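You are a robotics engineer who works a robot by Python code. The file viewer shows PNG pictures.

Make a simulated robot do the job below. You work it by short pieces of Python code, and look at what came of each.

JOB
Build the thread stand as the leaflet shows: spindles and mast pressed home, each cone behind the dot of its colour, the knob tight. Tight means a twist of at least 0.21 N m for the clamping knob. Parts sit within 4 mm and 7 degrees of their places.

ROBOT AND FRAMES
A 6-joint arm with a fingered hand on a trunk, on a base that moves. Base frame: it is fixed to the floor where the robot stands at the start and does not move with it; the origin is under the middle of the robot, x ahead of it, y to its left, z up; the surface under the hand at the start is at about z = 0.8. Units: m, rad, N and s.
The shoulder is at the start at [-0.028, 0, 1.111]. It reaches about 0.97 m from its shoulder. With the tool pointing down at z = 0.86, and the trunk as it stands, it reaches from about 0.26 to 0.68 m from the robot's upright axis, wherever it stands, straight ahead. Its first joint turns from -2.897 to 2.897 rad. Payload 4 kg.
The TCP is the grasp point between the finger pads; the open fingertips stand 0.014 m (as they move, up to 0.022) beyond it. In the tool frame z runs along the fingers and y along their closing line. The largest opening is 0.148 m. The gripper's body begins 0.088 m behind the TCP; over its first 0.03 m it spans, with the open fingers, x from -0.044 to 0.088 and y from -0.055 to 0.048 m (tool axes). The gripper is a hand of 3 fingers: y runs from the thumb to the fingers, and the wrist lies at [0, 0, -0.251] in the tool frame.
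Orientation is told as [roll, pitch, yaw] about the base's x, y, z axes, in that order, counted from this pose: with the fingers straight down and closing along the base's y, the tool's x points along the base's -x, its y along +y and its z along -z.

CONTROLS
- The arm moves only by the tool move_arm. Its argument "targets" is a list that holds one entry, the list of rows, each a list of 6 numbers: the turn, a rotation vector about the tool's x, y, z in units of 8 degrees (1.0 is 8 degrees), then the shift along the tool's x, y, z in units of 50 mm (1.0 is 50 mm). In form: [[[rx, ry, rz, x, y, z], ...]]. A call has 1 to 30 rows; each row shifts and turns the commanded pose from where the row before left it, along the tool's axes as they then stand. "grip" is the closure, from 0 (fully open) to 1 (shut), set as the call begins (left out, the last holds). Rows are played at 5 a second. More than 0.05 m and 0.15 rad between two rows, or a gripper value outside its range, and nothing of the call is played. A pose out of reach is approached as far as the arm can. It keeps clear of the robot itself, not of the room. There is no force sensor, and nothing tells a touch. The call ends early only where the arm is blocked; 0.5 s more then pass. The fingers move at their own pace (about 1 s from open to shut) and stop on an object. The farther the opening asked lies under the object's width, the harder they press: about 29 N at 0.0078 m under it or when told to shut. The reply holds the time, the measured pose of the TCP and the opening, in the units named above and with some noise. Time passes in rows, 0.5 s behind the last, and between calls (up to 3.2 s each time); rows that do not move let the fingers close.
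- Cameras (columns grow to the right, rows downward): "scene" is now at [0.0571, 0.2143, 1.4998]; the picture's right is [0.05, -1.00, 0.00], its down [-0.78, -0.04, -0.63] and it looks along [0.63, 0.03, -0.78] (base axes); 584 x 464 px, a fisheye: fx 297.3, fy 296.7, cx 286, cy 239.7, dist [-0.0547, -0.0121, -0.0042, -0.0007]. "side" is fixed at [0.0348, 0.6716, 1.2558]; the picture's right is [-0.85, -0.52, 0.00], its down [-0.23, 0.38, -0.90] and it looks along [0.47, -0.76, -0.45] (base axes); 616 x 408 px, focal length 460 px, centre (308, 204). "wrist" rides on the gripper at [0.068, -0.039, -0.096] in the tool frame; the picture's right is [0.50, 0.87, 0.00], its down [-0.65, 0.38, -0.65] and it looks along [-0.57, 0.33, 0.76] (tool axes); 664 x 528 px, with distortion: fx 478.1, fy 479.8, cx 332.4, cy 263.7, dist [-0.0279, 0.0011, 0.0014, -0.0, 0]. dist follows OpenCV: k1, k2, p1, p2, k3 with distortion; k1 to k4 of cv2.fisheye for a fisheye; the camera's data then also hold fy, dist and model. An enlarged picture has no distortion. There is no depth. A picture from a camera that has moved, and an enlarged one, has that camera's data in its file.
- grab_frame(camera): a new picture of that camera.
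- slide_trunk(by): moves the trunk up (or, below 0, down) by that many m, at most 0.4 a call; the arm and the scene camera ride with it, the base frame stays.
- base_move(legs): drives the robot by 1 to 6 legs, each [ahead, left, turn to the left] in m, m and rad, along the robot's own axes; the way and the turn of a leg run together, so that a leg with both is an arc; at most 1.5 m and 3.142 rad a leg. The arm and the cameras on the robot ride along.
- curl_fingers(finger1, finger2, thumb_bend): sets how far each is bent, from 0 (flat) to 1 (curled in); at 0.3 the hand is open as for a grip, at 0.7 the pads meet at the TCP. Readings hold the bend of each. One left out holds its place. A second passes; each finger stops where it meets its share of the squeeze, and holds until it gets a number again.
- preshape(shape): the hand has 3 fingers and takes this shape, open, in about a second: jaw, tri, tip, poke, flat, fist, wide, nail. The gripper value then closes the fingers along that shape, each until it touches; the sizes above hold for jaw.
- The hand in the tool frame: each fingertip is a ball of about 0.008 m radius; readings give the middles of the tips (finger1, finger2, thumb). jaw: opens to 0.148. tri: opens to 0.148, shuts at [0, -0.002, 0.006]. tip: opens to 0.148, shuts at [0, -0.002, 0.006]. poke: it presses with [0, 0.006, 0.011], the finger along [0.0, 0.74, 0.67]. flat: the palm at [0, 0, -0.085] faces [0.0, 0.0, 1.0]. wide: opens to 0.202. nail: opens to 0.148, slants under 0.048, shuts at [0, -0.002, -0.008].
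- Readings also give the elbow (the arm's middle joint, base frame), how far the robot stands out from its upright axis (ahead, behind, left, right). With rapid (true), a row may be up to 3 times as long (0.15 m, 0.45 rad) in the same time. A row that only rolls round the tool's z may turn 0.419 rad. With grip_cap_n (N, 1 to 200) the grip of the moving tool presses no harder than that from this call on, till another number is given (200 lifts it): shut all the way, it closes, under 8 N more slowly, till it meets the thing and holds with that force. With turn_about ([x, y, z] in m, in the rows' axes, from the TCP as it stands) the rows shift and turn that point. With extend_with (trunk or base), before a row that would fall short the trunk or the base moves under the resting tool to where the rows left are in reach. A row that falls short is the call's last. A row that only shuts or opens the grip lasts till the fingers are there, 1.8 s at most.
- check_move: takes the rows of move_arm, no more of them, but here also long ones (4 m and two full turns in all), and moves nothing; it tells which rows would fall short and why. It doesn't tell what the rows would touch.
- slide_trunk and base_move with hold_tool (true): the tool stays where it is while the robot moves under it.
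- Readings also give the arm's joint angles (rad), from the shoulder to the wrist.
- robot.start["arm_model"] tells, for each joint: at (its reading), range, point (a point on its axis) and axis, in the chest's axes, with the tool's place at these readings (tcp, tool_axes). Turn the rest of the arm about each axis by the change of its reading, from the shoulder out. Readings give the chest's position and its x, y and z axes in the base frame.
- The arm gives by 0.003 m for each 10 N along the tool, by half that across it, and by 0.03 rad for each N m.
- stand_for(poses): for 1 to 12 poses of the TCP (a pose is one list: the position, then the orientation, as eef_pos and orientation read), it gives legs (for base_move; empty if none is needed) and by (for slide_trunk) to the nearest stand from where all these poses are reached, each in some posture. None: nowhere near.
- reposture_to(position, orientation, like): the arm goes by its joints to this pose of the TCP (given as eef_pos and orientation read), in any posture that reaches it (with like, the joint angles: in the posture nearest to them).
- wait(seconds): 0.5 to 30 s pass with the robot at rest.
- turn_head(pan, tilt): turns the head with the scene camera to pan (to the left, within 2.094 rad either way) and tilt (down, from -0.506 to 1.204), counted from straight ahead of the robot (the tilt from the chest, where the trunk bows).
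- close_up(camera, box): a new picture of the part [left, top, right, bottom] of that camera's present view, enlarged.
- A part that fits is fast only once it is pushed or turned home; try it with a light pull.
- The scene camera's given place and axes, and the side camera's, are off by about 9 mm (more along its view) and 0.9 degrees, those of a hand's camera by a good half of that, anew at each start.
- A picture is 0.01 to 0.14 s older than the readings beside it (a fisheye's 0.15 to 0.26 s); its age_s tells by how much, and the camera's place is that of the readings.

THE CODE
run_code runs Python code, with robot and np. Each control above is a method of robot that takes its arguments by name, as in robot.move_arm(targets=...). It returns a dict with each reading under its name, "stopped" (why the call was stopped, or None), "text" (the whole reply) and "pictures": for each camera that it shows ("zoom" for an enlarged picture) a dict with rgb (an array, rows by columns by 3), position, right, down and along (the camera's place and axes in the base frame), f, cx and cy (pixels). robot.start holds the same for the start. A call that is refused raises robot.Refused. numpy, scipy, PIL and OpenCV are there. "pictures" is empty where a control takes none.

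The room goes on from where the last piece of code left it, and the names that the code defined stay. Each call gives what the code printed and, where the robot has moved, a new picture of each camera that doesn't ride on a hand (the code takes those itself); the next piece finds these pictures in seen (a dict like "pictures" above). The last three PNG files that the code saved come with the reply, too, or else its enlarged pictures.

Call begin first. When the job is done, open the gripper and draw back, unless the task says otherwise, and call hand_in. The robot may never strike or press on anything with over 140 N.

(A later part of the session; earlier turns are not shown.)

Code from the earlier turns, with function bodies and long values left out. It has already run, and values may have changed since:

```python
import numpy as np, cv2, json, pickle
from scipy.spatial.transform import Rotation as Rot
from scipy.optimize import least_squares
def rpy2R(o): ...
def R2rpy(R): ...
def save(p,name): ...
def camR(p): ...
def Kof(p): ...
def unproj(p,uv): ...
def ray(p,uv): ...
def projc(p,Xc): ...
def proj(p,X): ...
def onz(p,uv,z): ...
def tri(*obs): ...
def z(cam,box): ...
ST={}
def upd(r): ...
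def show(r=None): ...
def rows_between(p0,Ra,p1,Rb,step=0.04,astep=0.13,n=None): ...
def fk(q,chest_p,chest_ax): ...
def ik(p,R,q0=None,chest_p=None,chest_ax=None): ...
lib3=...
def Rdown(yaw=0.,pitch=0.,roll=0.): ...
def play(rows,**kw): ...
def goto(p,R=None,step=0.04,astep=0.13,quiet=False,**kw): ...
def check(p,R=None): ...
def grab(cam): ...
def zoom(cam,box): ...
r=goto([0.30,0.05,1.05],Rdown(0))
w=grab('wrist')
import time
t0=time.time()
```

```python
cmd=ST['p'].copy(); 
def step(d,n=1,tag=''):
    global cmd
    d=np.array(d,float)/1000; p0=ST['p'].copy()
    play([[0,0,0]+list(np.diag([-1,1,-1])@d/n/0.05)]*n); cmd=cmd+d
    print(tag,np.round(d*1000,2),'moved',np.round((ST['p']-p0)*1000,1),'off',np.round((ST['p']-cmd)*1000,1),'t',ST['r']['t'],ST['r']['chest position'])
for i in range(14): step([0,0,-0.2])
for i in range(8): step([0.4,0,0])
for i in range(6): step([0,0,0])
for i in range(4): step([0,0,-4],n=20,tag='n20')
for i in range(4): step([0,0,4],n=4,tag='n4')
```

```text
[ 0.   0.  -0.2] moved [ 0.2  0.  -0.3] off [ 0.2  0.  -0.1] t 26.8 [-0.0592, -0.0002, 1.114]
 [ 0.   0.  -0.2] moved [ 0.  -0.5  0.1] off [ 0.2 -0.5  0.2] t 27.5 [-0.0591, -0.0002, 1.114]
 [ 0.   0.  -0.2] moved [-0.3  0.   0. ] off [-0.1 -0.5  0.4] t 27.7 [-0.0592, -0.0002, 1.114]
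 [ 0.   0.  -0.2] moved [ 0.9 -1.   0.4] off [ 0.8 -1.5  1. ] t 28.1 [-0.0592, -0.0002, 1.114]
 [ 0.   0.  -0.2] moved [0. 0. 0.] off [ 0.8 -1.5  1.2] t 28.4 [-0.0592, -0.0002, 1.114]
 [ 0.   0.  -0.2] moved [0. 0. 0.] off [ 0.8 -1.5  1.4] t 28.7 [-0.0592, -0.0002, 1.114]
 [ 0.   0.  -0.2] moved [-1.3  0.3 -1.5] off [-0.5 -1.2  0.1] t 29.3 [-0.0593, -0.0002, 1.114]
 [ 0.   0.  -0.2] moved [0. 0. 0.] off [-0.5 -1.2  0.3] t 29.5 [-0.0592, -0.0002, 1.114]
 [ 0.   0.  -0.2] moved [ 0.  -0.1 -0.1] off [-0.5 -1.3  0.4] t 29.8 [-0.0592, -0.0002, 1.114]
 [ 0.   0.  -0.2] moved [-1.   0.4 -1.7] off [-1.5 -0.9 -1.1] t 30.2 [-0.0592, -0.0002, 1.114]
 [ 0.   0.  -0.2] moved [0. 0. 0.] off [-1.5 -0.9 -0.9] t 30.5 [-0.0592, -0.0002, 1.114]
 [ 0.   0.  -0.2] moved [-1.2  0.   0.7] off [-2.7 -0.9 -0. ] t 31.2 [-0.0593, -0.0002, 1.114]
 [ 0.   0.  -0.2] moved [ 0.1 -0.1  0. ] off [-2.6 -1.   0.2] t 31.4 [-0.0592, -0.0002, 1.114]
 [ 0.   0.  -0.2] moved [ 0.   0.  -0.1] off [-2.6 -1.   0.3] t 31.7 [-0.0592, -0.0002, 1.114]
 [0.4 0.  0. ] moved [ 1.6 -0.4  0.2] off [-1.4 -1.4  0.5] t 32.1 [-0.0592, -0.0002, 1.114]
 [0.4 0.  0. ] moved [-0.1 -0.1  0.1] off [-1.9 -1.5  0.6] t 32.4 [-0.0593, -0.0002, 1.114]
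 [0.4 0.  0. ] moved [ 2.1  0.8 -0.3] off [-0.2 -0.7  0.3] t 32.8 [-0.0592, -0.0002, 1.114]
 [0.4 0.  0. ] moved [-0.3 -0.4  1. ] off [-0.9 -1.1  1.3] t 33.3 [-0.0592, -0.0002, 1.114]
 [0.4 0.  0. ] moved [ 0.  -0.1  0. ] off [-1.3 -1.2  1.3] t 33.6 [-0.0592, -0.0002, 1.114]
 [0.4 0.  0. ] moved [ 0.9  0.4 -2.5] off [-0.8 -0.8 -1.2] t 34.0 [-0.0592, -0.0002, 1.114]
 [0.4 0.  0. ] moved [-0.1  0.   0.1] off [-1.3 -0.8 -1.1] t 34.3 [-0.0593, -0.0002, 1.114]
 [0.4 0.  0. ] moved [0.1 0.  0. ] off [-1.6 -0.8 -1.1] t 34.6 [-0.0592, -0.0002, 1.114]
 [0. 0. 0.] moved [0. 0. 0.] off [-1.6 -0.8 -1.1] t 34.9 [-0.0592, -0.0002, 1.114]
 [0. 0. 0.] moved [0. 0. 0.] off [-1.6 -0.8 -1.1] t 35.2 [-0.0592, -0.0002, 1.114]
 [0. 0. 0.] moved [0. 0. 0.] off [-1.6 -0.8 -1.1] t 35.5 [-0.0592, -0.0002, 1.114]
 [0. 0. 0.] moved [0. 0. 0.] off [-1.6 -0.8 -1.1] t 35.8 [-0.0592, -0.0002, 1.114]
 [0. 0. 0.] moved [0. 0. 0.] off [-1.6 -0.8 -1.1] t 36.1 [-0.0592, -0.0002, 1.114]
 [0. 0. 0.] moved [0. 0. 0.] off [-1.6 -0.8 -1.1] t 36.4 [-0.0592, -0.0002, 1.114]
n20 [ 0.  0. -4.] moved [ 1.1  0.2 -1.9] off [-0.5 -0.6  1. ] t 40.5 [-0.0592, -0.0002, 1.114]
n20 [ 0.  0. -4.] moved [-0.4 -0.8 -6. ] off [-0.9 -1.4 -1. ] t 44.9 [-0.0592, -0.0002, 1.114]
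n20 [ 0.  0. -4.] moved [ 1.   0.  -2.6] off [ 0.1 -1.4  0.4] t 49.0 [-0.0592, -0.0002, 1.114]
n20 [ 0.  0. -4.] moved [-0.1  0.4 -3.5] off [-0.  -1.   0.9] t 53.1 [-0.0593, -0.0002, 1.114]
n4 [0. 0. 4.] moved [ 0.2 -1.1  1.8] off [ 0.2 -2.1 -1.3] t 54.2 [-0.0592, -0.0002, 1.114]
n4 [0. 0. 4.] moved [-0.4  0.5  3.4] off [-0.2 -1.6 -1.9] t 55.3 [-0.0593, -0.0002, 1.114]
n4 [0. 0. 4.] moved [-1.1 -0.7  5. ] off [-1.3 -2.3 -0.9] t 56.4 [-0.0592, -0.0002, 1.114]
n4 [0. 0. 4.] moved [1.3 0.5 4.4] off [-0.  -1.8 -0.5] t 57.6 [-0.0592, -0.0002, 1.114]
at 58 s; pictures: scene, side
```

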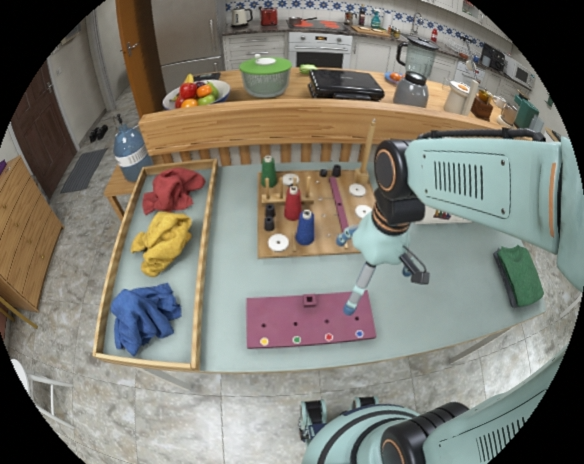

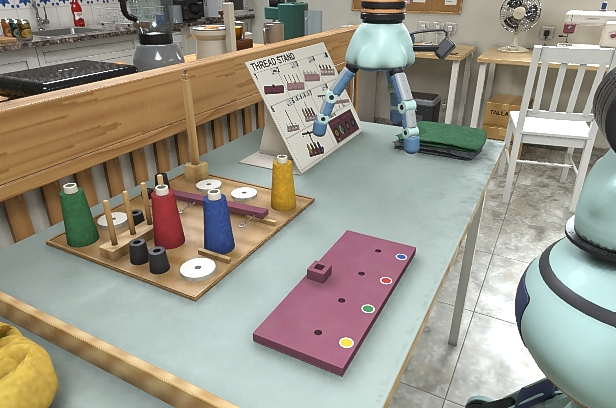

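```python
lib4 = r'''
CMD={}
def rebase():
    CMD['p']=ST['p'].copy(); CMD['R']=ST['R'].copy(); CMD['n']=1
def learn():
    # free air only: refine the estimate of the commanded position
    e=ST['p']-CMD['p']; CMD['n']=min(CMD['n']+1,25); CMD['p']=CMD['p']+e/CMD['n']
def play(rows,**kw):
    r=None
    for i in range(0,len(rows),30):
        ch=rows[i:i+30]
        r=upd(robot.move_arm(targets=[ch],**kw))
        for row in ch:
            CMD['p']=CMD['p']+CMD['R']@(np.array(row[3:])*0.05)
            CMD['R']=CMD['R']@Rot.from_rotvec(np.array(row[:3])*np.radians(8)).as_matrix()
        if r['stopped']:
            print('STOPPED',r['stopped']); rebase(); break
    return r
def goto(p=None,R=None,step=0.04,astep=0.13,quiet=False,free=False,hold=0,n=None,**kw):
    p=CMD['p'].copy() if p is None else np.array(p,float); R=CMD['R'] if R is None else R
    rows=rows_between(CMD['p'],CMD['R'],p,R,step,astep,n)+[[0]*6]*hold
    r=play(rows,**kw)
    e=ST['p']-p; ea=Rot.from_matrix(ST['R']@R.T).as_rotvec()
    if free and not r['stopped'] and np.linalg.norm(e)<0.005: learn()
    if not quiet: print('goto',p,'err mm',np.round(e*1000,1),'ang',np.round(ea,3),'open',r['opening'])
    return r
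def rel(d,**kw): return goto(CMD['p']+np.array(d,float),**kw)
def sync(n=8):
    es=[]
    for i in range(n):
        rel([0,0,0.0015 if i%2==0 else -0.0015],quiet=True); es.append(ST['p']-CMD['p'])
    m=np.mean(es,0); CMD['p']=CMD['p']+m; CMD['n']=n
    print('sync mm',np.round(m*1000,1),'sd',np.round(np.std(es,0)*1000,1))
def check(p,R=None):
    R=CMD['R'] if R is None else R
    rows=rows_between(CMD['p'],CMD['R'],np.array(p,float),R,0.1,0.3)
    return robot.check_move(targets=[rows])['text']
def mosaic(ims,name,cols=2,scale=1.0):
    ims=[i['rgb'] if isinstance(i,dict) else i for i in ims]
    h=max(i.shape[0] for i in ims); w=max(i.shape[1] for i in ims); rws=(len(ims)+cols-1)//cols
    M=np.zeros((h*rws,w*cols,3),np.uint8)
    for k,i in enumerate(ims): M[(k//cols)*h:(k//cols)*h+i.shape[0],(k%cols)*w:(k%cols)*w+i.shape[1]]=i
    if scale!=1: M=cv2.resize(M,None,fx=scale,fy=scale,interpolation=cv2.INTER_AREA)
    save(M,name)
rad=np.radians
'''
open('lib4.py','w').write(lib4); exec(lib4)
rebase(); CMD['R']=Rdown(0); sync(10)
CAL=[]
for P,y,pi,ro in [([0.29,0.03,0.98],60,0,0),([0.29,0.07,0.93],50,0,0),([0.25,0.12,0.96],0,0,0),([0.24,0.17,0.95],-40,0,0),([0.27,0.26,0.98],-100,0,0),([0.29,0.24,0.93],-125,0,0),([0.36,0.2,0.98],-170,0,0),([0.38,0.13,0.98],-220,0,0)]:
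    R=Rdown(rad(y))
    goto(P,R,free=True); upd(robot.wait(seconds=0.6))
    CAL.append(grab('wrist'))
mosaic(CAL,'a.png',cols=3,scale=0.6)
zz=zoom('wrist',[100,100,300,260]); print({k:v for k,v in zz.items() if k!='rgb'},zz['rgb'].shape); print({k:v for k,v in CAL[-1].items() if k!='rgb'})
```

```text
sync mm [-1.   0.1  0.3] sd [0.4 0.4 0.4]
goto [0.29 0.03 0.98] err mm [ 0.5  0.  -0.8] ang [ 0.003 -0.001  0.003] open 0.1479
goto [0.29 0.07 0.93] err mm [-0.9  2.3 -3.1] ang [-0.003 -0.    -0.001] open 0.1479
goto [0.25 0.12 0.96] err mm [ 0.8  0.2 -0.3] ang [-0.006 -0.003  0.003] open 0.1479
goto [0.24 0.17 0.95] err mm [-0.4  0.8  0.1] ang [-0.004  0.    -0.003] open 0.1479
goto [0.27 0.26 0.98] err mm [ 0.7 -0.4 -0.5] ang [ 0.003  0.004 -0.005] open 0.1479
goto [0.29 0.24 0.93] err mm [ 0.1 -1.4 -0.5] ang [0.    0.002 0.002] open 0.1479
goto [0.36 0.2  0.98] err mm [ 0.5 -2.1 -0.4] ang [-0.003  0.006 -0.003] open 0.1479
goto [0.38 0.13 0.98] err mm [ 0.3  0.6 -1. ] ang [-0.001  0.005  0.004] open 0.1479
{'position': array([0.4579, 0.1179, 1.0748]), 'right': array([-0.172 , -0.9851,  0.0023]), 'down': array([-0.7412,  0.131 ,  0.6584]), 'along': array([-0.6489,  0.1116, -0.7527]), 'f': 1550.7, 'cx': 765.4, 'cy': 535.5, 'age_s': 0.034} (524, 664, 3)
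{'position': array([0.4579, 0.1179, 1.0748]), 'right': array([-0.172 , -0.9851,  0.0023]), 'down': array([-0.7412,  0.131 ,  0.6584]), 'along': array([-0.6489,  0.1116, -0.7527]), 'f': 478.1, 'cx': 332.4, 'cy': 263.7, 'fy': 479.8, 'dist': array([-0.0279,  0.0011,  0.0014, -0.    ,  0.    ]), 'model': 'radial', 'age_s': 0.034}
at 81 s; pictures: scene, side, a.png
```

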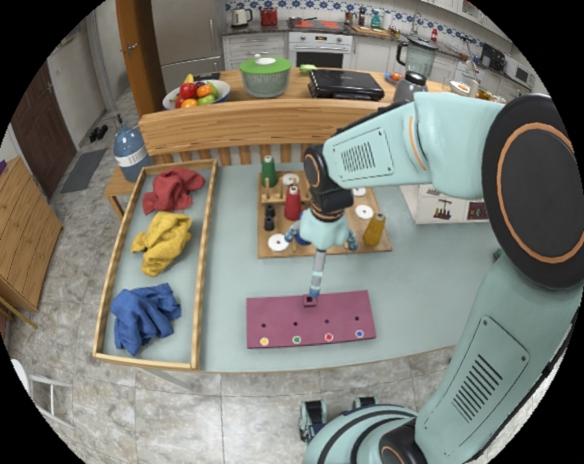

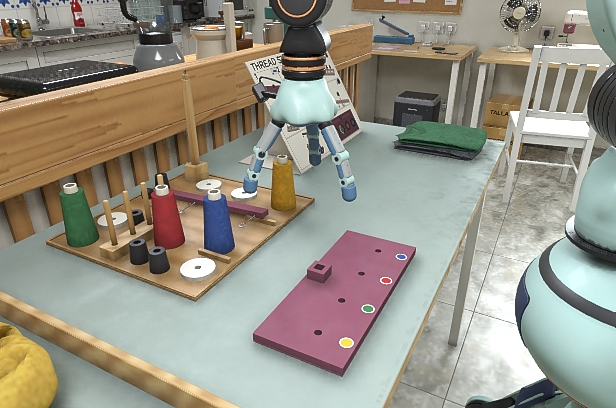

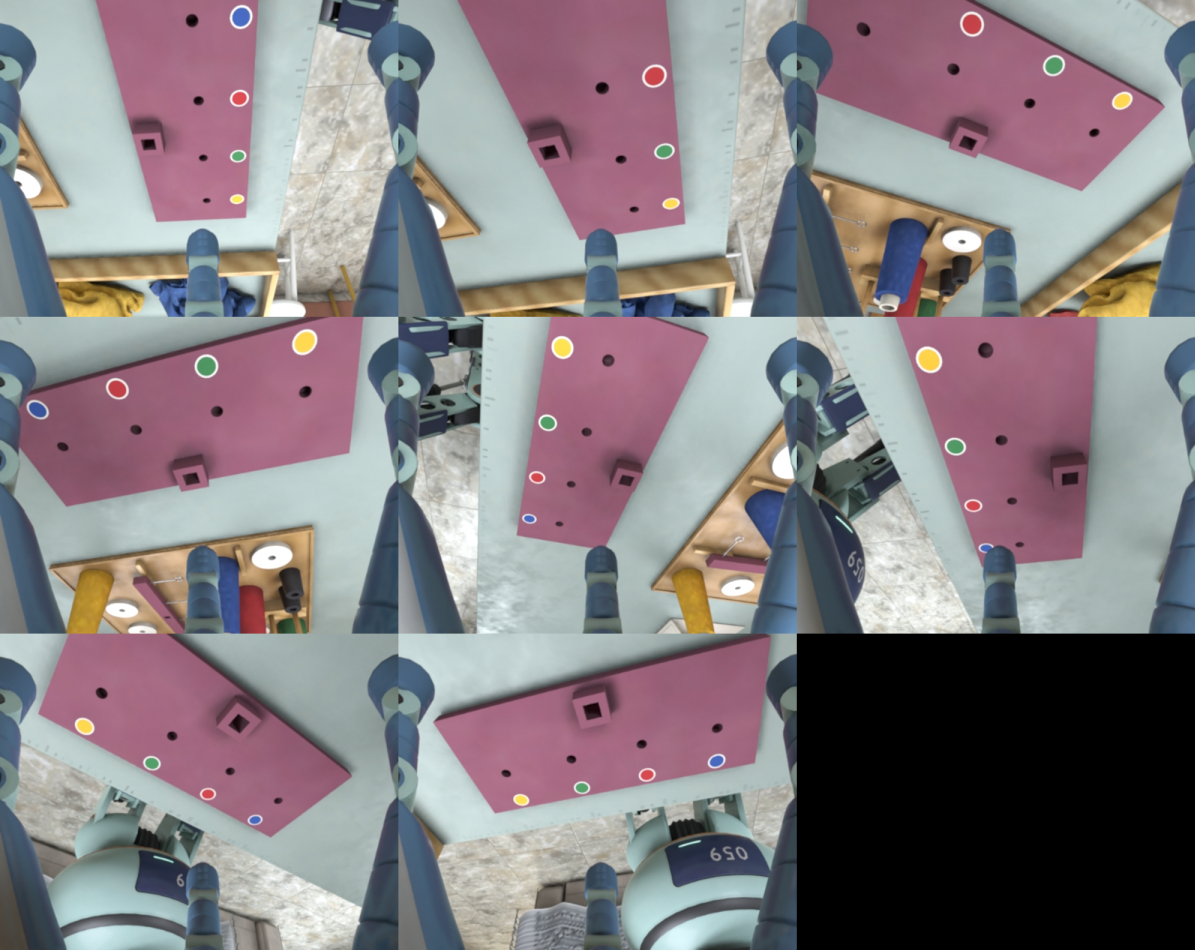

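```python
for P,y,pi,ro in [([0.36,0.15,0.96],-200,-20,0),([0.32,0.24,0.95],-120,0,20),([0.30,0.2,0.95],-120,0,-20),([0.30,0.15,0.97],-60,15,0),([0.27,0.15,0.95],-30,-15,0),([0.29,0.08,0.95],30,0,20),([0.29,0.05,0.95],50,0,-20)]:
    R=Rot.from_euler('xyz',[rad(ro),rad(pi),0]).as_matrix()@Rdown(rad(y))
    c=check(P,R)
    if not c.startswith('every'): print(P,y,c); continue
    goto(P,R,free=True); upd(robot.wait(seconds=0.6))
    CAL.append(grab('wrist'))
goto([0.33,0.0,1.02],Rdown(rad(-30)),free=True)
mosaic(CAL[8:],'a.png',cols=3,scale=0.6)
```

```text
goto [0.36 0.15 0.96] err mm [0.1 0.7 0.2] ang [0.005 0.01  0.006] open 0.1479
goto [0.32 0.24 0.95] err mm [ 0.8  1.7 -1.2] ang [-0.002 -0.002  0.004] open 0.1479
goto [0.3  0.2  0.95] err mm [ 0.8  1.3 -1.3] ang [-0.001  0.004 -0.   ] open 0.1479
goto [0.3  0.15 0.97] err mm [ 0.3 -0.5  1.3] ang [ 0.004  0.006 -0.002] open 0.1479
goto [0.27 0.15 0.95] err mm [ 1.  1. -1.] ang [ 0.002 -0.001  0.003] open 0.1479
goto [0.29 0.08 0.95] err mm [ 0.7 -0.3  0.8] ang [ 0.005 -0.002  0.002] open 0.1479
goto [0.29 0.05 0.95] err mm [-0.5  2.4  0.7] ang [0.001 0.005 0.007] open 0.1479
goto [0.33 0.   1.02] err mm [0.1 1.  1.2] ang [ 0.002 -0.001 -0.   ] open 0.1479
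at 101 s; pictures: scene, side, a.png
```

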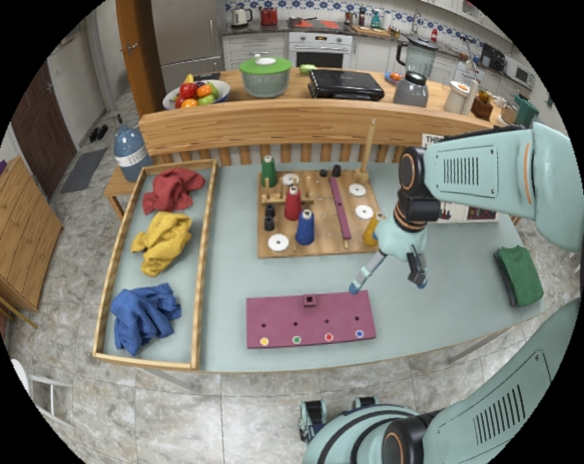

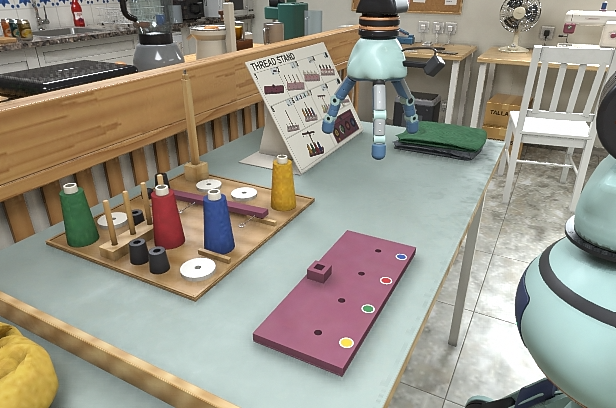

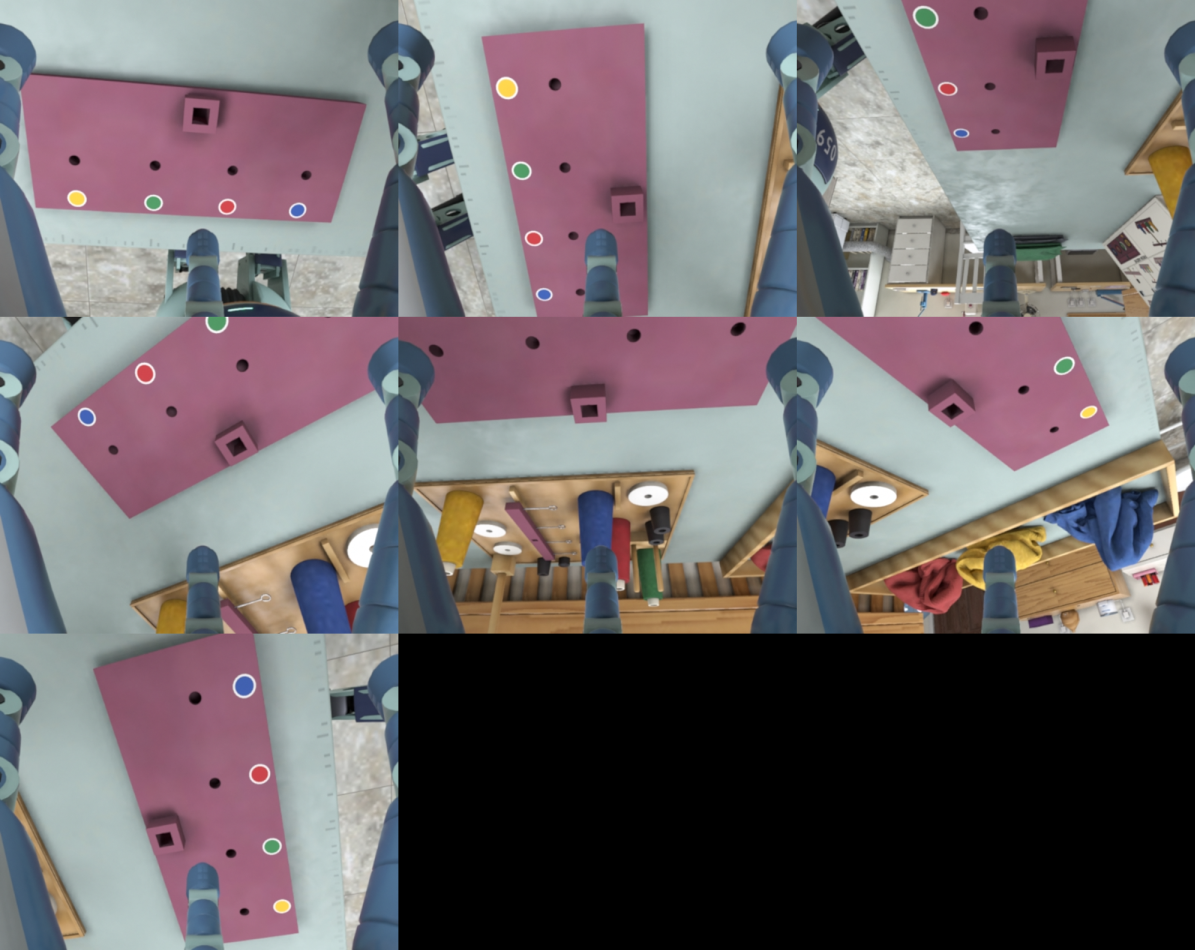

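```python
lib5 = r'''
from scipy import ndimage as ndi
def sample(p,X,img=None):
    uv=proj(p,X.reshape(-1,3)); img=p['rgb'].astype(np.float32) if img is None else img
    m=uv.reshape(X.shape[:-1]+(2,)).astype(np.float32)
    return cv2.remap(img,m[...,0],m[...,1],cv2.INTER_CUBIC,borderValue=0)
def rectify(p,c,half,res=0.0002):
    # top view: picture up = +x, picture left = +y
    n=int(round(half/res)); g=np.arange(-n,n+1)*res
    X=np.zeros((len(g),len(g),3)); X[...,0]=c[0]-g[:,None]; X[...,1]=c[1]-g[None,:]; X[...,2]=c[2]
    return np.clip(sample(p,X),0,255).astype(np.uint8)
def circfit(p,c,r,sign,w=0.002,chan=None,iters=3,angs=None,fixr=False):
    # sign=+1: brighter outside; -1: brighter inside; 0: either. circle on the level plane z=c[2]
    c=np.array(c,float); rgb=p['rgb'].astype(np.float32)
    img=rgb.mean(2) if chan is None else chan(rgb)
    th=np.linspace(0,2*np.pi,72,endpoint=False) if angs is None else angs
    for it in range(iters):
        rr=r+np.linspace(-w,w,61)
        X=np.zeros((len(th),len(rr),3)); X[...,0]=c[0]+np.cos(th)[:,None]*rr; X[...,1]=c[1]+np.sin(th)[:,None]*rr; X[...,2]=c[2]
        v=sample(p,X,img); g=ndi.gaussian_filter1d(v,2.5,axis=1,order=1,mode='nearest'); g=np.abs(g) if sign==0 else g*sign
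        k=g.argmax(1); re=rr[k]; P=np.c_[c[0]+np.cos(th)*re,c[1]+np.sin(th)*re]
        if fixr:
            s=least_squares(lambda x:(np.hypot(P[:,0]-x[0],P[:,1]-x[1])-r)*1000,[c[0],c[1]],loss='cauchy',f_scale=0.15,x_scale=1e-3); c[:2]=s.x
        else:
            s=least_squares(lambda x:(np.hypot(P[:,0]-x[0],P[:,1]-x[1])-x[2])*1000,[c[0],c[1],r],loss='cauchy',f_scale=0.15,x_scale=1e-3)
            c[:2]=s.x[:2]; r=s.x[2]
    return c,r,float(np.median(np.abs(s.fun)))
def blob(p,c,r,sign,half=0.014,chan=None):
    im=rectify(p,c,half+r*1.6,0.0004).astype(np.float32); g=im.mean(2) if chan is None else chan(im)
    n=int(r*1.5/0.0004); yy,xx=np.mgrid[-n:n+1,-n:n+1]*0.0004; T=(np.hypot(xx,yy)>r).astype(np.float32)*sign
    m=cv2.matchTemplate(g,T,cv2.TM_CCOEFF_NORMED); _,mx,_,loc=cv2.minMaxLoc(m)
    cc=(g.shape[0]-1)/2
    return np.array([c[0]-(loc[1]+n-cc)*0.0004,c[1]-(loc[0]+n-cc)*0.0004,c[2]]),mx
def inview(p,X,m=15):
    X=np.array(X,float); u=proj(p,X)[0]; h,w=p['rgb'].shape[:2]
    return (X-p['position'])@p['along']>0.02 and m<u[0]<w-m and m<u[1]<h-m
def corr(p,x,ref=None):
    # x: mount correction (rotvec, shift) in the frame of the plain picture ref
    ref=p if ref is None else ref
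    Rr=camR(ref); W=Rr@Rot.from_rotvec(x[:3]).as_matrix()@Rr.T
    q=dict(p); Rn=W@camR(p); q['right'],q['down'],q['along']=Rn.T; q['position']=np.array(p['position'])+Rr@np.array(x[3:6]); return q
'''
open('lib5.py','w').write(lib5); exec(lib5)
ims=[rectify(p,[0.29,0.15,0.825],0.17,0.001) for p in CAL[:9]]
mosaic(ims,'a.png',cols=3)
```

```text
at 101 s; pictures: a.png
```

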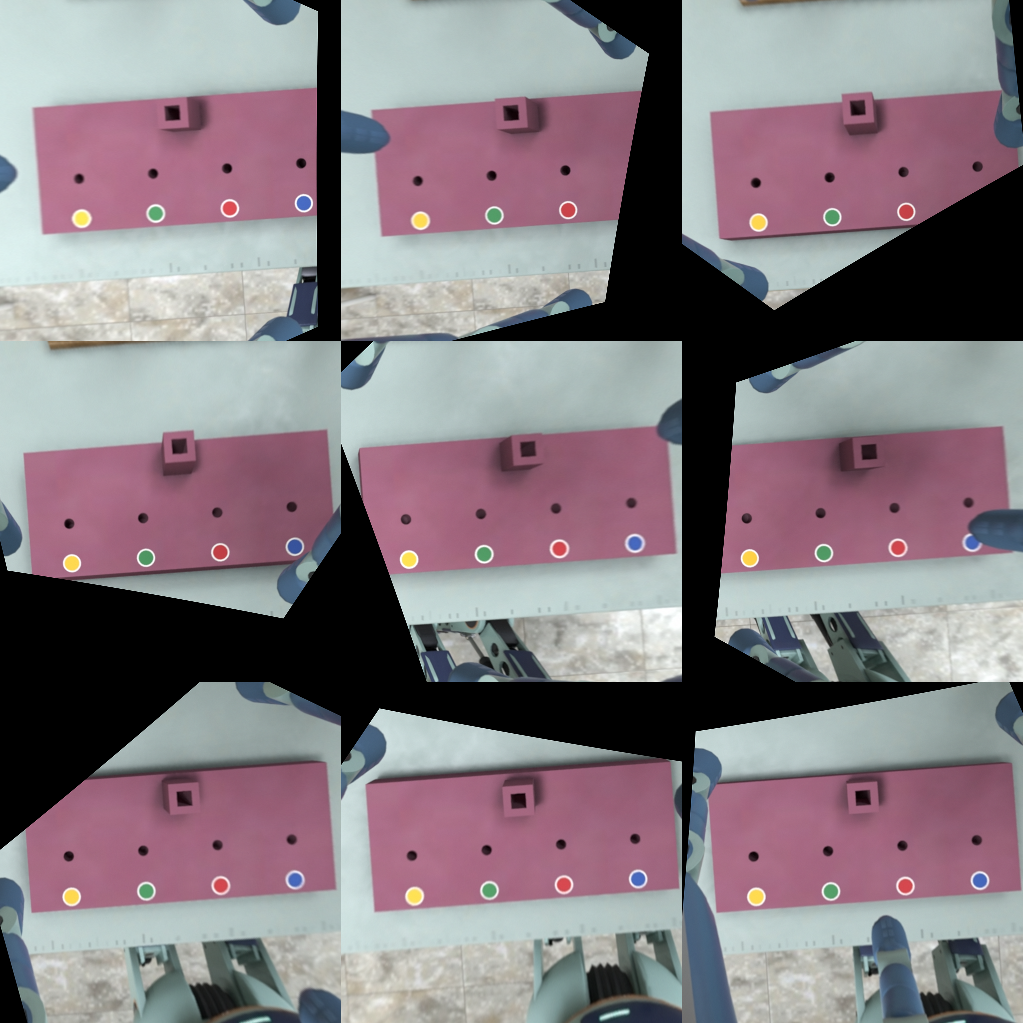

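```python
L0={}
for i in range(4):
    L0['h%d'%i]=np.array([0.281+0.0052*i,0.249-0.074*i,0.825]); L0['d%d'%i]=np.array([0.241+0.0052*i,0.246-0.074*i,0.825])
chG=lambda a:a[...,1]
chMin=lambda a:a.min(-1)
chSum=lambda a:a.max(-1)*0.5+a[...,1]*0.5
def detect(p,L,half=0.014):
    out={}
    for k,c in L.items():
        if not inview(p,c,10): continue
        if k[0]=='h':
            c1,s=blob(p,c,0.0048,1,half,chan=lambda a:a[...,0])
            if s<0.75 or not inview(p,c1,15): continue
            c2,r,e=circfit(p,c1,0.0048,1,w=0.0015,chan=lambda a:a[...,0])
        else:
            c1,s=blob(p,c,0.009,-1,half,chan=chSum)
            if s<0.35 or not inview(p,c1,22): continue
            c2,r,e=circfit(p,c1,0.0092,-1,w=0.0015,chan=chG)
        if e<0.12: out[k]=(proj(p,c2)[0],r,e,s)
    return out
OBS=[detect(p,L0) for p in CAL]
for o in OBS: print({k:(round(v[1]*1000,2),round(v[2],2)) for k,v in o.items()})
def BA(pics,obs,L,x0=np.zeros(6),intr=False):
    keys=list(L.keys())
    def unpack(v): return v[:6],{k:v[6+3*i:9+3*i] for i,k in enumerate(keys)},v[6+3*len(keys):]
    def f(v):
        x,LL,it=unpack(v); res=[]
        for p,o in zip(pics,obs):
            if not o: continue
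            q=corr(p,x)
            if intr: q['f']=p['f']*(1+it[0]); q['fy']=p['fy']*(1+it[0]); q['cx']=p['cx']+it[1]*100; q['cy']=p['cy']+it[2]*100
            ks=list(o.keys()); res.append((proj(q,[LL[k] for k in ks])-np.array([o[k][0] for k in ks])).ravel())
        return np.concatenate(res)
    s=least_squares(f,np.r_[x0,np.concatenate([L[k] for k in keys]),np.zeros(3 if intr else 0)],loss='soft_l1',f_scale=0.5,x_scale=1e-3)
    x,LL,it=unpack(s.x); print('rms px',np.sqrt(np.mean(s.fun**2)),'max',np.abs(s.fun).max(),'x',x,'intr',it)
    cov=np.linalg.pinv(s.jac.T@s.jac)*np.mean(s.fun**2); print('sd',np.sqrt(np.diag(cov))[:9]*1000)
    return x,LL,it
XW,L1,_=BA(CAL,OBS,L0)
for k,v in L1.items(): print(k,v)
_=BA(CAL,OBS,L0,intr=True)
```

```text
{'d2': (np.float64(9.2), 0.11), 'h3': (np.float64(4.94), 0.1), 'd3': (np.float64(9.08), 0.05)}
{'h1': (np.float64(4.82), 0.11), 'h2': (np.float64(4.92), 0.09), 'd2': (np.float64(9.07), 0.06)}
{'d0': (np.float64(9.11), 0.1), 'd1': (np.float64(9.07), 0.09), 'h2': (np.float64(4.95), 0.11), 'd2': (np.float64(9.09), 0.05), 'h3': (np.float64(5.02), 0.09)}
{'d0': (np.float64(9.07), 0.08), 'h1': (np.float64(4.98), 0.11), 'd1': (np.float64(9.11), 0.06), 'h2': (np.float64(5.03), 0.11), 'd2': (np.float64(9.15), 0.08), 'h3': (np.float64(4.97), 0.1), 'd3': (np.float64(9.23), 0.1)}
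{'h0': (np.float64(5.05), 0.09), 'd0': (np.float64(9.2), 0.1), 'd1': (np.float64(9.31), 0.12)}
{'h0': (np.float64(5.03), 0.06), 'd0': (np.float64(9.1), 0.05), 'h1': (np.float64(4.94), 0.1), 'd1': (np.float64(9.1), 0.11), 'd2': (np.float64(9.33), 0.11)}
{'h0': (np.float64(4.98), 0.1), 'h2': (np.float64(4.95), 0.11)}
{'h2': (np.float64(4.91), 0.11), 'd2': (np.float64(9.29), 0.1)}
{'h0': (np.float64(4.9), 0.11), 'd1': (np.float64(9.29), 0.1), 'd2': (np.float64(9.24), 0.11), 'h3': (np.float64(4.94), 0.1), 'd3': (np.float64(9.26), 0.1)}
{'h0': (np.float64(5.03), 0.12), 'd0': (np.float64(9.19), 0.08), 'h1': (np.float64(4.97), 0.12), 'd1': (np.float64(9.18), 0.12)}
{'h1': (np.float64(5.01), 0.09), 'd1': (np.float64(9.1), 0.05), 'h2': (np.float64(4.88), 0.11)}
{'h1': (np.float64(4.98), 0.1), 'h2': (np.float64(4.98), 0.11), 'd2': (np.float64(9.15), 0.09), 'd3': (np.float64(9.26), 0.1)}
{'h0': (np.float64(4.93), 0.09), 'h1': (np.float64(4.98), 0.06), 'h2': (np.float64(5.02), 0.1), 'h3': (np.float64(5.04), 0.09)}
{'d1': (np.float64(9.12), 0.1), 'h2': (np.float64(4.97), 0.08)}
{'d1': (np.float64(9.2), 0.1), 'd2': (np.float64(9.17), 0.06), 'h3': (np.float64(4.97), 0.11), 'd3': (np.float64(9.11), 0.1)}
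rms px 1.0176383874008312 max 2.766055477191287 x [-0.0014 -0.0011  0.0036 -0.001   0.     -0.0009] intr []
sd [5.7413 4.1104 3.3955 1.1705 1.8097 0.8765 0.4344 0.5439 1.3722]
h0 [0.2818 0.2534 0.817 ]
d0 [0.2406 0.2503 0.8171]
h1 [0.2869 0.1768 0.8173]
d1 [0.2455 0.1735 0.8175]
h2 [0.292  0.0999 0.8175]
d2 [0.2511 0.0964 0.8177]
h3 [0.2981 0.0219 0.8166]
d3 [0.2567 0.0192 0.8174]
rms px 0.9813165779360244 max 3.1040631465808417 x [ 0.0157 -0.0026  0.004  -0.001  -0.0009  0.0115] intr [-0.046  -0.0091 -0.1003]
sd [12.639   6.3771  2.8855  1.2136  1.961   5.2028  0.4384  0.511   1.3936]
at 101 s; pictures: none, as the robot has not moved
```

```python
def detect(p,L,half=0.014,emax=0.3):
    out={}
    for k,c in L.items():
        if not inview(p,c,10): continue
        if k[0]=='h':
            c1,s=blob(p,c,0.005,1,half,chan=lambda a:a[...,0])
            if s<0.7 or not inview(p,c1,15): continue
            c2,r,e=circfit(p,c1,0.005,1,w=0.0015,chan=lambda a:a[...,0])
        else:
            c1,s=blob(p,c,0.0094,-1,half,chan=chSum)
            if s<0.35 or not inview(p,c1,22): continue
            c2,r,e=circfit(p,c1,0.0095,-1,w=0.0015,chan=chG)
        if e<emax: out[k]=(proj(p,c2)[0],r,e,s)
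    return out
OBS=[detect(corr(p,XW),L1) for p in CAL]
XW,L1,_=BA(CAL,OBS,L1)
for p,o in zip(CAL,OBS):
    q=corr(p,XW); print(' '.join('%s(%.1f,%.1f)'%(k,*(proj(q,L1[k])[0]-o[k][0])) for k in o))
```

```text
rms px 1.081552202124908 max 2.62962796193284 x [ 0.002   0.0023  0.0044 -0.0019  0.0015 -0.0016] intr []
sd [3.1368 3.4068 2.2952 0.9826 1.0518 0.7569 0.4102 0.5105 1.0554]
h0(1.2,1.8) d0(1.1,1.9) h1(1.0,2.0) d1(1.3,2.0) h2(1.0,2.3) d2(1.0,2.2) h3(0.7,1.4) d3(0.5,2.1)
h0(-1.1,-0.6) d0(-1.3,-0.5) h1(-1.2,-0.7) d1(-1.1,-0.7) h2(-1.5,-0.8) d2(-1.7,-1.0)
h0(1.4,0.6) d0(1.3,0.8) h1(1.9,0.6) d1(1.8,0.5) h2(2.1,0.7) d2(1.5,0.5) h3(1.1,0.1)
h0(0.4,-1.1) d0(0.2,-0.8) h1(0.6,-1.3) d1(0.3,-1.5) h2(0.5,-1.4) d2(0.1,-1.2) h3(-0.1,-1.4) d3(0.2,-1.1)
h0(-1.2,-1.4) d0(-0.7,-0.9) h1(-1.0,-2.0) d1(-0.7,-1.7) h2(-0.9,-2.2) d2(-0.3,-1.7) h3(-0.6,-2.1) d3(-0.2,-1.8)
h0(0.3,0.2) d0(1.1,0.8) h1(0.2,-0.2) d1(0.5,-0.0) h2(0.4,-0.3) d2(0.6,-0.1) h3(0.4,-0.2)
h0(-0.5,-0.7) d0(-0.2,-0.6) h1(-1.1,-0.6) d1(-0.8,-0.4) h2(-1.5,-0.4) d2(-0.7,-0.4) h3(-0.8,-0.3) d3(-0.6,-0.5)
h0(2.2,-0.2) d0(2.2,-0.0) h1(2.1,-0.0) d1(2.0,0.2) h2(1.8,0.3) d2(2.0,0.1) h3(2.5,-0.3) d3(2.1,0.1)
h0(-0.5,0.5) d0(-0.3,0.6) h1(-0.7,0.1) d1(-0.4,0.6) h2(-0.9,0.2) d2(-0.2,0.1) h3(-0.5,-0.2) d3(-0.4,-0.5)
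h0(-0.1,2.0) d0(0.6,2.4) h1(0.0,1.1) d1(0.3,1.5) h2(0.1,0.7) d2(0.5,1.2) h3(0.4,0.7) d3(0.7,0.8)
h1(1.7,2.4) d1(2.4,2.6) h2(1.4,1.2) d2(2.1,1.4) h3(1.3,0.8) d3(1.8,0.9)
h1(-0.5,-0.9) h2(-0.9,-0.7) d2(-1.4,-0.4) h3(-1.4,-0.1) d3(-1.2,-0.0)
h0(-1.7,1.1) h1(-0.7,0.8) h2(-0.3,0.8) h3(-0.2,0.5)
h0(-0.6,-0.7) d0(-0.4,-0.5) h1(-0.5,-0.9) d1(-0.5,-0.7) h2(-0.8,-0.9)
h0(-0.3,0.1) d0(-0.4,0.3) h1(-0.2,0.2) d1(-0.2,0.1) h2(-0.2,0.4) d2(-0.4,-0.1) h3(-0.3,-0.8) d3(-0.7,-0.2)
at 101 s; pictures: none, as the robot has not moved
```

```python
goto([0.29,0.12,0.90],Rdown(rad(-30)),free=True); upd(robot.wait(seconds=1))
w0=corr(grab('wrist'),XW); u=proj(w0,L1['h2'])[0]; print(u)
c,_=blob(w0,L1['h2'],0.005,1,0.008,chan=lambda a:a[...,0]); u=proj(w0,c)[0]; print(u)
goto([0.27,0.11,0.87],Rdown(rad(-30)),free=True); upd(robot.wait(seconds=1))
w0=corr(grab('wrist'),XW); c,_=blob(w0,L1['h2'],0.005,1,0.008,chan=lambda a:a[...,0]); u=proj(w0,c)[0]; print(u)
box=[u[0]-55,u[1]-44,u[0]+55,u[1]+44]
z0=corr(zoom('wrist',box),XW); p00=ST['p'].copy(); c00=CMD['p'].copy()
c0,r0,e0=circfit(z0,c,0.005,1,w=0.0015,chan=lambda a:a[...,0]); print(c0,r0,e0)
for d in [[0,0.2,0]]*8+[[0,-1.6,0],[1,0,0],[1,0,0],[-2,0,0],[0,3,0],[0,-3,0]]:
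    rel(np.array(d)/1000,quiet=True); upd(robot.wait(seconds=0.5))
    zz=zoom('wrist',box); q=dict(z0); q['rgb']=zz['rgb']
    c1,_=blob(q,c0,0.005,1,0.005,chan=lambda a:a[...,0])
    c1,r1,e1=circfit(q,c1,0.005,1,w=0.0015,chan=lambda a:a[...,0])
    print('cmd',np.round((CMD['p']-c00)*1000,2),'read',np.round((ST['p']-p00)*1000,1),'seen',np.round((c0-c1)*1000,2)[:2],ST['r']['joint angles'])
save(zz,'a.png')
```

```text
goto [0.29 0.12 0.9 ] err mm [-2.  0. -2.] ang [-0.002  0.     0.003] open 0.1479
[283.0846 129.903 ]
[281.0032 128.965 ]
goto [0.27 0.11 0.87] err mm [-1.2 -0.1 -2.4] ang [ 0.002 -0.002  0.005] open 0.1479
[305.8224 207.254 ]
[0.2919 0.0991 0.8181] 0.00533521568198534 0.002093008605827309
cmd [0.  0.2 0. ] read [0. 0. 0.] seen [ 0. -0.] [-0.36, 0.264, 0.0, 2.447, -0.175, 0.298, -0.527]
cmd [0.  0.4 0. ] read [0. 0. 0.] seen [ 0.01 -0.  ] [-0.36, 0.262, 0.0, 2.447, -0.175, 0.298, -0.527]
cmd [0.  0.6 0. ] read [1.1 0.4 2.4] seen [ 0.67 -0.06] [-0.36, 0.26, 0.0, 2.447, -0.173, 0.302, -0.529]
cmd [0.  0.8 0. ] read [1.1 0.4 2.4] seen [ 0.66 -0.06] [-0.36, 0.26, 0.0, 2.447, -0.173, 0.302, -0.529]
cmd [0. 1. 0.] read [1.1 0.4 2.4] seen [ 0.68 -0.06] [-0.36, 0.26, 0.0, 2.447, -0.173, 0.302, -0.529]
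cmd [0.  1.2 0. ] read [1.1 0.4 2.4] seen [ 0.67 -0.06] [-0.36, 0.26, 0.0, 2.447, -0.173, 0.302, -0.529]
cmd [0.  1.4 0. ] read [1.1 0.4 2.4] seen [ 0.66 -0.06] [-0.36, 0.26, 0.0, 2.447, -0.173, 0.302, -0.529]
cmd [0.  1.6 0. ] read [1.6 2.3 1.9] seen [1.64 0.95] [-0.361, 0.262, 0.0, 2.442, -0.173, 0.304, -0.527]
cmd [0. 0. 0.] read [0.4 0.3 2. ] seen [ 1.65 -0.06] [-0.358, 0.26, 0.0, 2.443, -0.173, 0.304, -0.531]
cmd [1. 0. 0.] read [0.4 0.3 2. ] seen [ 1.65 -0.04] [-0.358, 0.26, 0.0, 2.443, -0.173, 0.304, -0.531]
cmd [2. 0. 0.] read [4.1 0.7 1.6] seen [3.21 0.02] [-0.356, 0.262, 0.0, 2.438, -0.169, 0.305, -0.536]
cmd [0. 0. 0.] read [ 1.9 -0.8  1.9] seen [1.24 0.01] [-0.36, 0.26, 0.0, 2.445, -0.173, 0.302, -0.531]
cmd [0. 3. 0.] read [0.4 2.8 0.9] seen [1.22 2.94] [-0.368, 0.262, 0.0, 2.442, -0.176, 0.304, -0.518]
cmd [0. 0. 0.] read [ 1.6 -0.8  3.8] seen [ 1.22 -0.02] [-0.36, 0.26, 0.0, 2.445, -0.173, 0.302, -0.531]
at 118 s; pictures: scene, side, a.png
```

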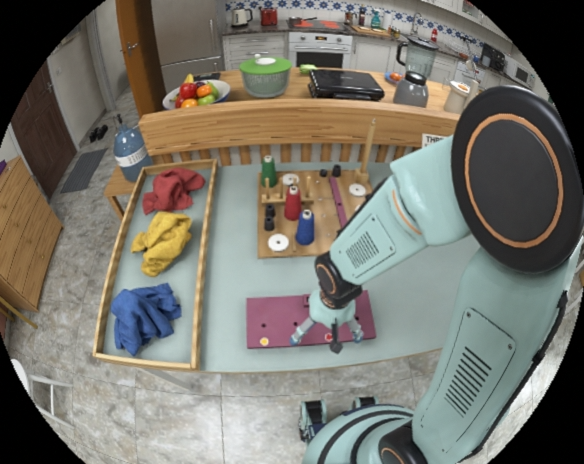

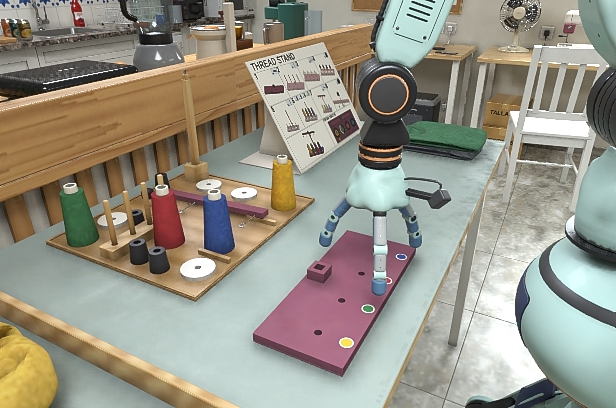

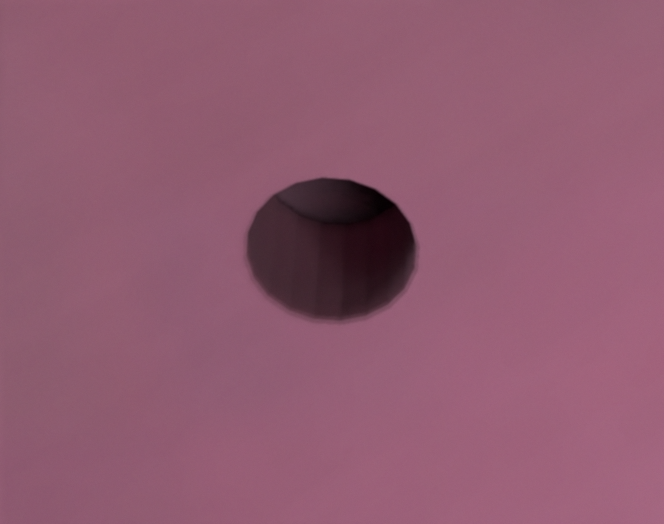

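```python
base=CMD['p'].copy()
def meas():
    zz=zoom('wrist',box); q=dict(z0); q['rgb']=zz['rgb']
    c1,_=blob(q,c0,0.005,1,0.005,chan=lambda a:a[...,0])
    c1,r1,e1=circfit(q,c1,0.0053,1,w=0.0012,chan=lambda a:a[...,0]); return np.round((c0-c1)*1000,2)[:2], round(r1*1000,3)
for d in [[0,0,0],[0,0.2,0],[0,0.4,0],[0,0.6,0],[0,0.8,0],[0,1.0,0],[0,0,0],[0.3,0,0],[0.6,0,0],[0.9,0,0],[0,0,0]]:
    goto(base+np.array(d)/1000+[0,0,0.006],quiet=True); rel([0,0,-0.006],quiet=True); m0=meas(); upd(robot.wait(seconds=0.5))
    print('cmd',d,'read',np.round((ST['p']-base)*1000,1),'seen',m0,meas(),ST['r']['joint angles'])
for a in [[6,0,0],[-6,0,0],[0,6,0],[0,-6,0],[0,0,-6],[0,0,20],[20,20,0],[-20,0,0]]:
    goto(base+np.array(a)/1000,quiet=True); goto(base,quiet=True); m0=meas(); upd(robot.wait(seconds=0.5))
    print('from',a,'read',np.round((ST['p']-base)*1000,1),'seen',m0,meas(),ST['r']['joint angles'])
```

```text
cmd [0, 0, 0] read [-0.8  1.4  0.9] seen (array([1.32, 0.11]), np.float64(5.294)) (array([1.12, 0.16]), np.float64(5.288)) [-0.36, 0.258, 0.0, 2.445, -0.173, 0.304, -0.529]
cmd [0, 0.2, 0] read [0.1 1.3 0.6] seen (array([0.65, 0.19]), np.float64(5.305)) (array([0.56, 0.15]), np.float64(5.302)) [-0.36, 0.26, 0.0, 2.447, -0.175, 0.3, -0.527]
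cmd [0, 0.4, 0] read [0.3 0.8 0.3] seen (array([1.55, 0.05]), np.float64(5.292)) (array([ 1.43, -0.03]), np.float64(5.289)) [-0.358, 0.26, 0.0, 2.445, -0.173, 0.304, -0.531]
cmd [0, 0.6, 0] read [-0.7  0.2  0.2] seen (array([ 1.33, -0.03]), np.float64(5.272)) (array([ 1.22, -0.  ]), np.float64(5.272)) [-0.36, 0.258, 0.0, 2.445, -0.173, 0.304, -0.529]
cmd [0, 0.8, 0] read [-0.5  1.2 -0. ] seen (array([1.31, 0.67]), np.float64(5.289)) (array([1.18, 0.49]), np.float64(5.286)) [-0.361, 0.26, 0.0, 2.445, -0.173, 0.304, -0.527]
cmd [0, 1.0, 0] read [ 0.2 -0.1  0.2] seen (array([1.25, 0.59]), np.float64(5.293)) (array([1.28, 0.72]), np.float64(5.303)) [-0.361, 0.262, 0.0, 2.443, -0.173, 0.302, -0.527]
cmd [0, 0, 0] read [ 0.   0.5 -0.4] seen (array([ 1.4, -0.1]), np.float64(5.312)) (array([ 1.35, -0.23]), np.float64(5.302)) [-0.358, 0.262, 0.0, 2.443, -0.173, 0.302, -0.531]
cmd [0.3, 0, 0] read [ 0.5 -0.6 -1.1] seen (array([ 1.37, -0.14]), np.float64(5.31)) (array([ 1.24, -0.17]), np.float64(5.305)) [-0.358, 0.262, 0.0, 2.443, -0.173, 0.302, -0.531]
cmd [0.6, 0, 0] read [0.5 1.8 0.9] seen (array([1.91, 0.45]), np.float64(5.293)) (array([1.58, 0.49]), np.float64(5.297)) [-0.36, 0.262, 0.0, 2.443, -0.173, 0.304, -0.529]
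cmd [0.9, 0, 0] read [ 1.   0.  -0.3] seen (array([2.79, 0.46]), np.float64(5.279)) (array([2.63, 0.37]), np.float64(5.28)) [-0.36, 0.26, 0.0, 2.442, -0.171, 0.305, -0.532]
cmd [0, 0, 0] read [2.1 1.2 0.4] seen (array([2.73, 0.51]), np.float64(5.279)) (array([2.69, 0.39]), np.float64(5.273)) [-0.36, 0.26, 0.0, 2.442, -0.171, 0.305, -0.532]
from [6, 0, 0] read [ 0.9 -0.6  0.5] seen (array([ 1.96, -1.1 ]), np.float64(5.272)) (array([ 1.97, -1.14]), np.float64(5.269)) [-0.356, 0.257, 0.0, 2.445, -0.169, 0.304, -0.536]
from [-6, 0, 0] read [ 0.3 -0.2  0.2] seen (array([ 1.36, -0.36]), np.float64(5.301)) (array([ 1.17, -0.46]), np.float64(5.301)) [-0.358, 0.26, 0.0, 2.445, -0.173, 0.302, -0.532]
from [0, 6, 0] read [ 1.  -0.4  0.8] seen (array([1.91, 0.08]), np.float64(5.256)) (array([1.99, 0.06]), np.float64(5.26)) [-0.36, 0.257, 0.0, 2.443, -0.171, 0.305, -0.531]
from [0, -6, 0] read [2.4 0.3 0.2] seen (array([2.31, 0.  ]), np.float64(5.294)) (array([ 2.46, -0.21]), np.float64(5.278)) [-0.358, 0.26, 0.0, 2.442, -0.171, 0.305, -0.534]
from [0, 0, -6] read [ 0.9 -0.9 -1. ] seen (array([ 1.84, -1.18]), np.float64(5.269)) (array([ 1.87, -1.18]), np.float64(5.272)) [-0.354, 0.258, 0.0, 2.445, -0.171, 0.304, -0.536]
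from [0, 0, 20] read [0.5 0.7 0.6] seen (array([ 1.59, -0.37]), np.float64(5.266)) (array([ 1.72, -0.35]), np.float64(5.265)) [-0.358, 0.257, 0.0, 2.445, -0.171, 0.305, -0.532]
from [20, 20, 0] read [0.6 0.3 1. ] seen (array([ 1.94, -0.67]), np.float64(5.26)) (array([ 2.04, -0.45]), np.float64(5.267)) [-0.358, 0.258, 0.0, 2.445, -0.171, 0.305, -0.534]
from [-20, 0, 0] read [0.3 1.8 0.5] seen (array([2.91, 0.58]), np.float64(5.281)) (array([2.6 , 0.52]), np.float64(5.268)) [-0.36, 0.258, 0.0, 2.442, -0.171, 0.307, -0.531]
at 150 s; pictures: scene, side, 331_zoom.png, 334_zoom.png, 336_zoom.png
```

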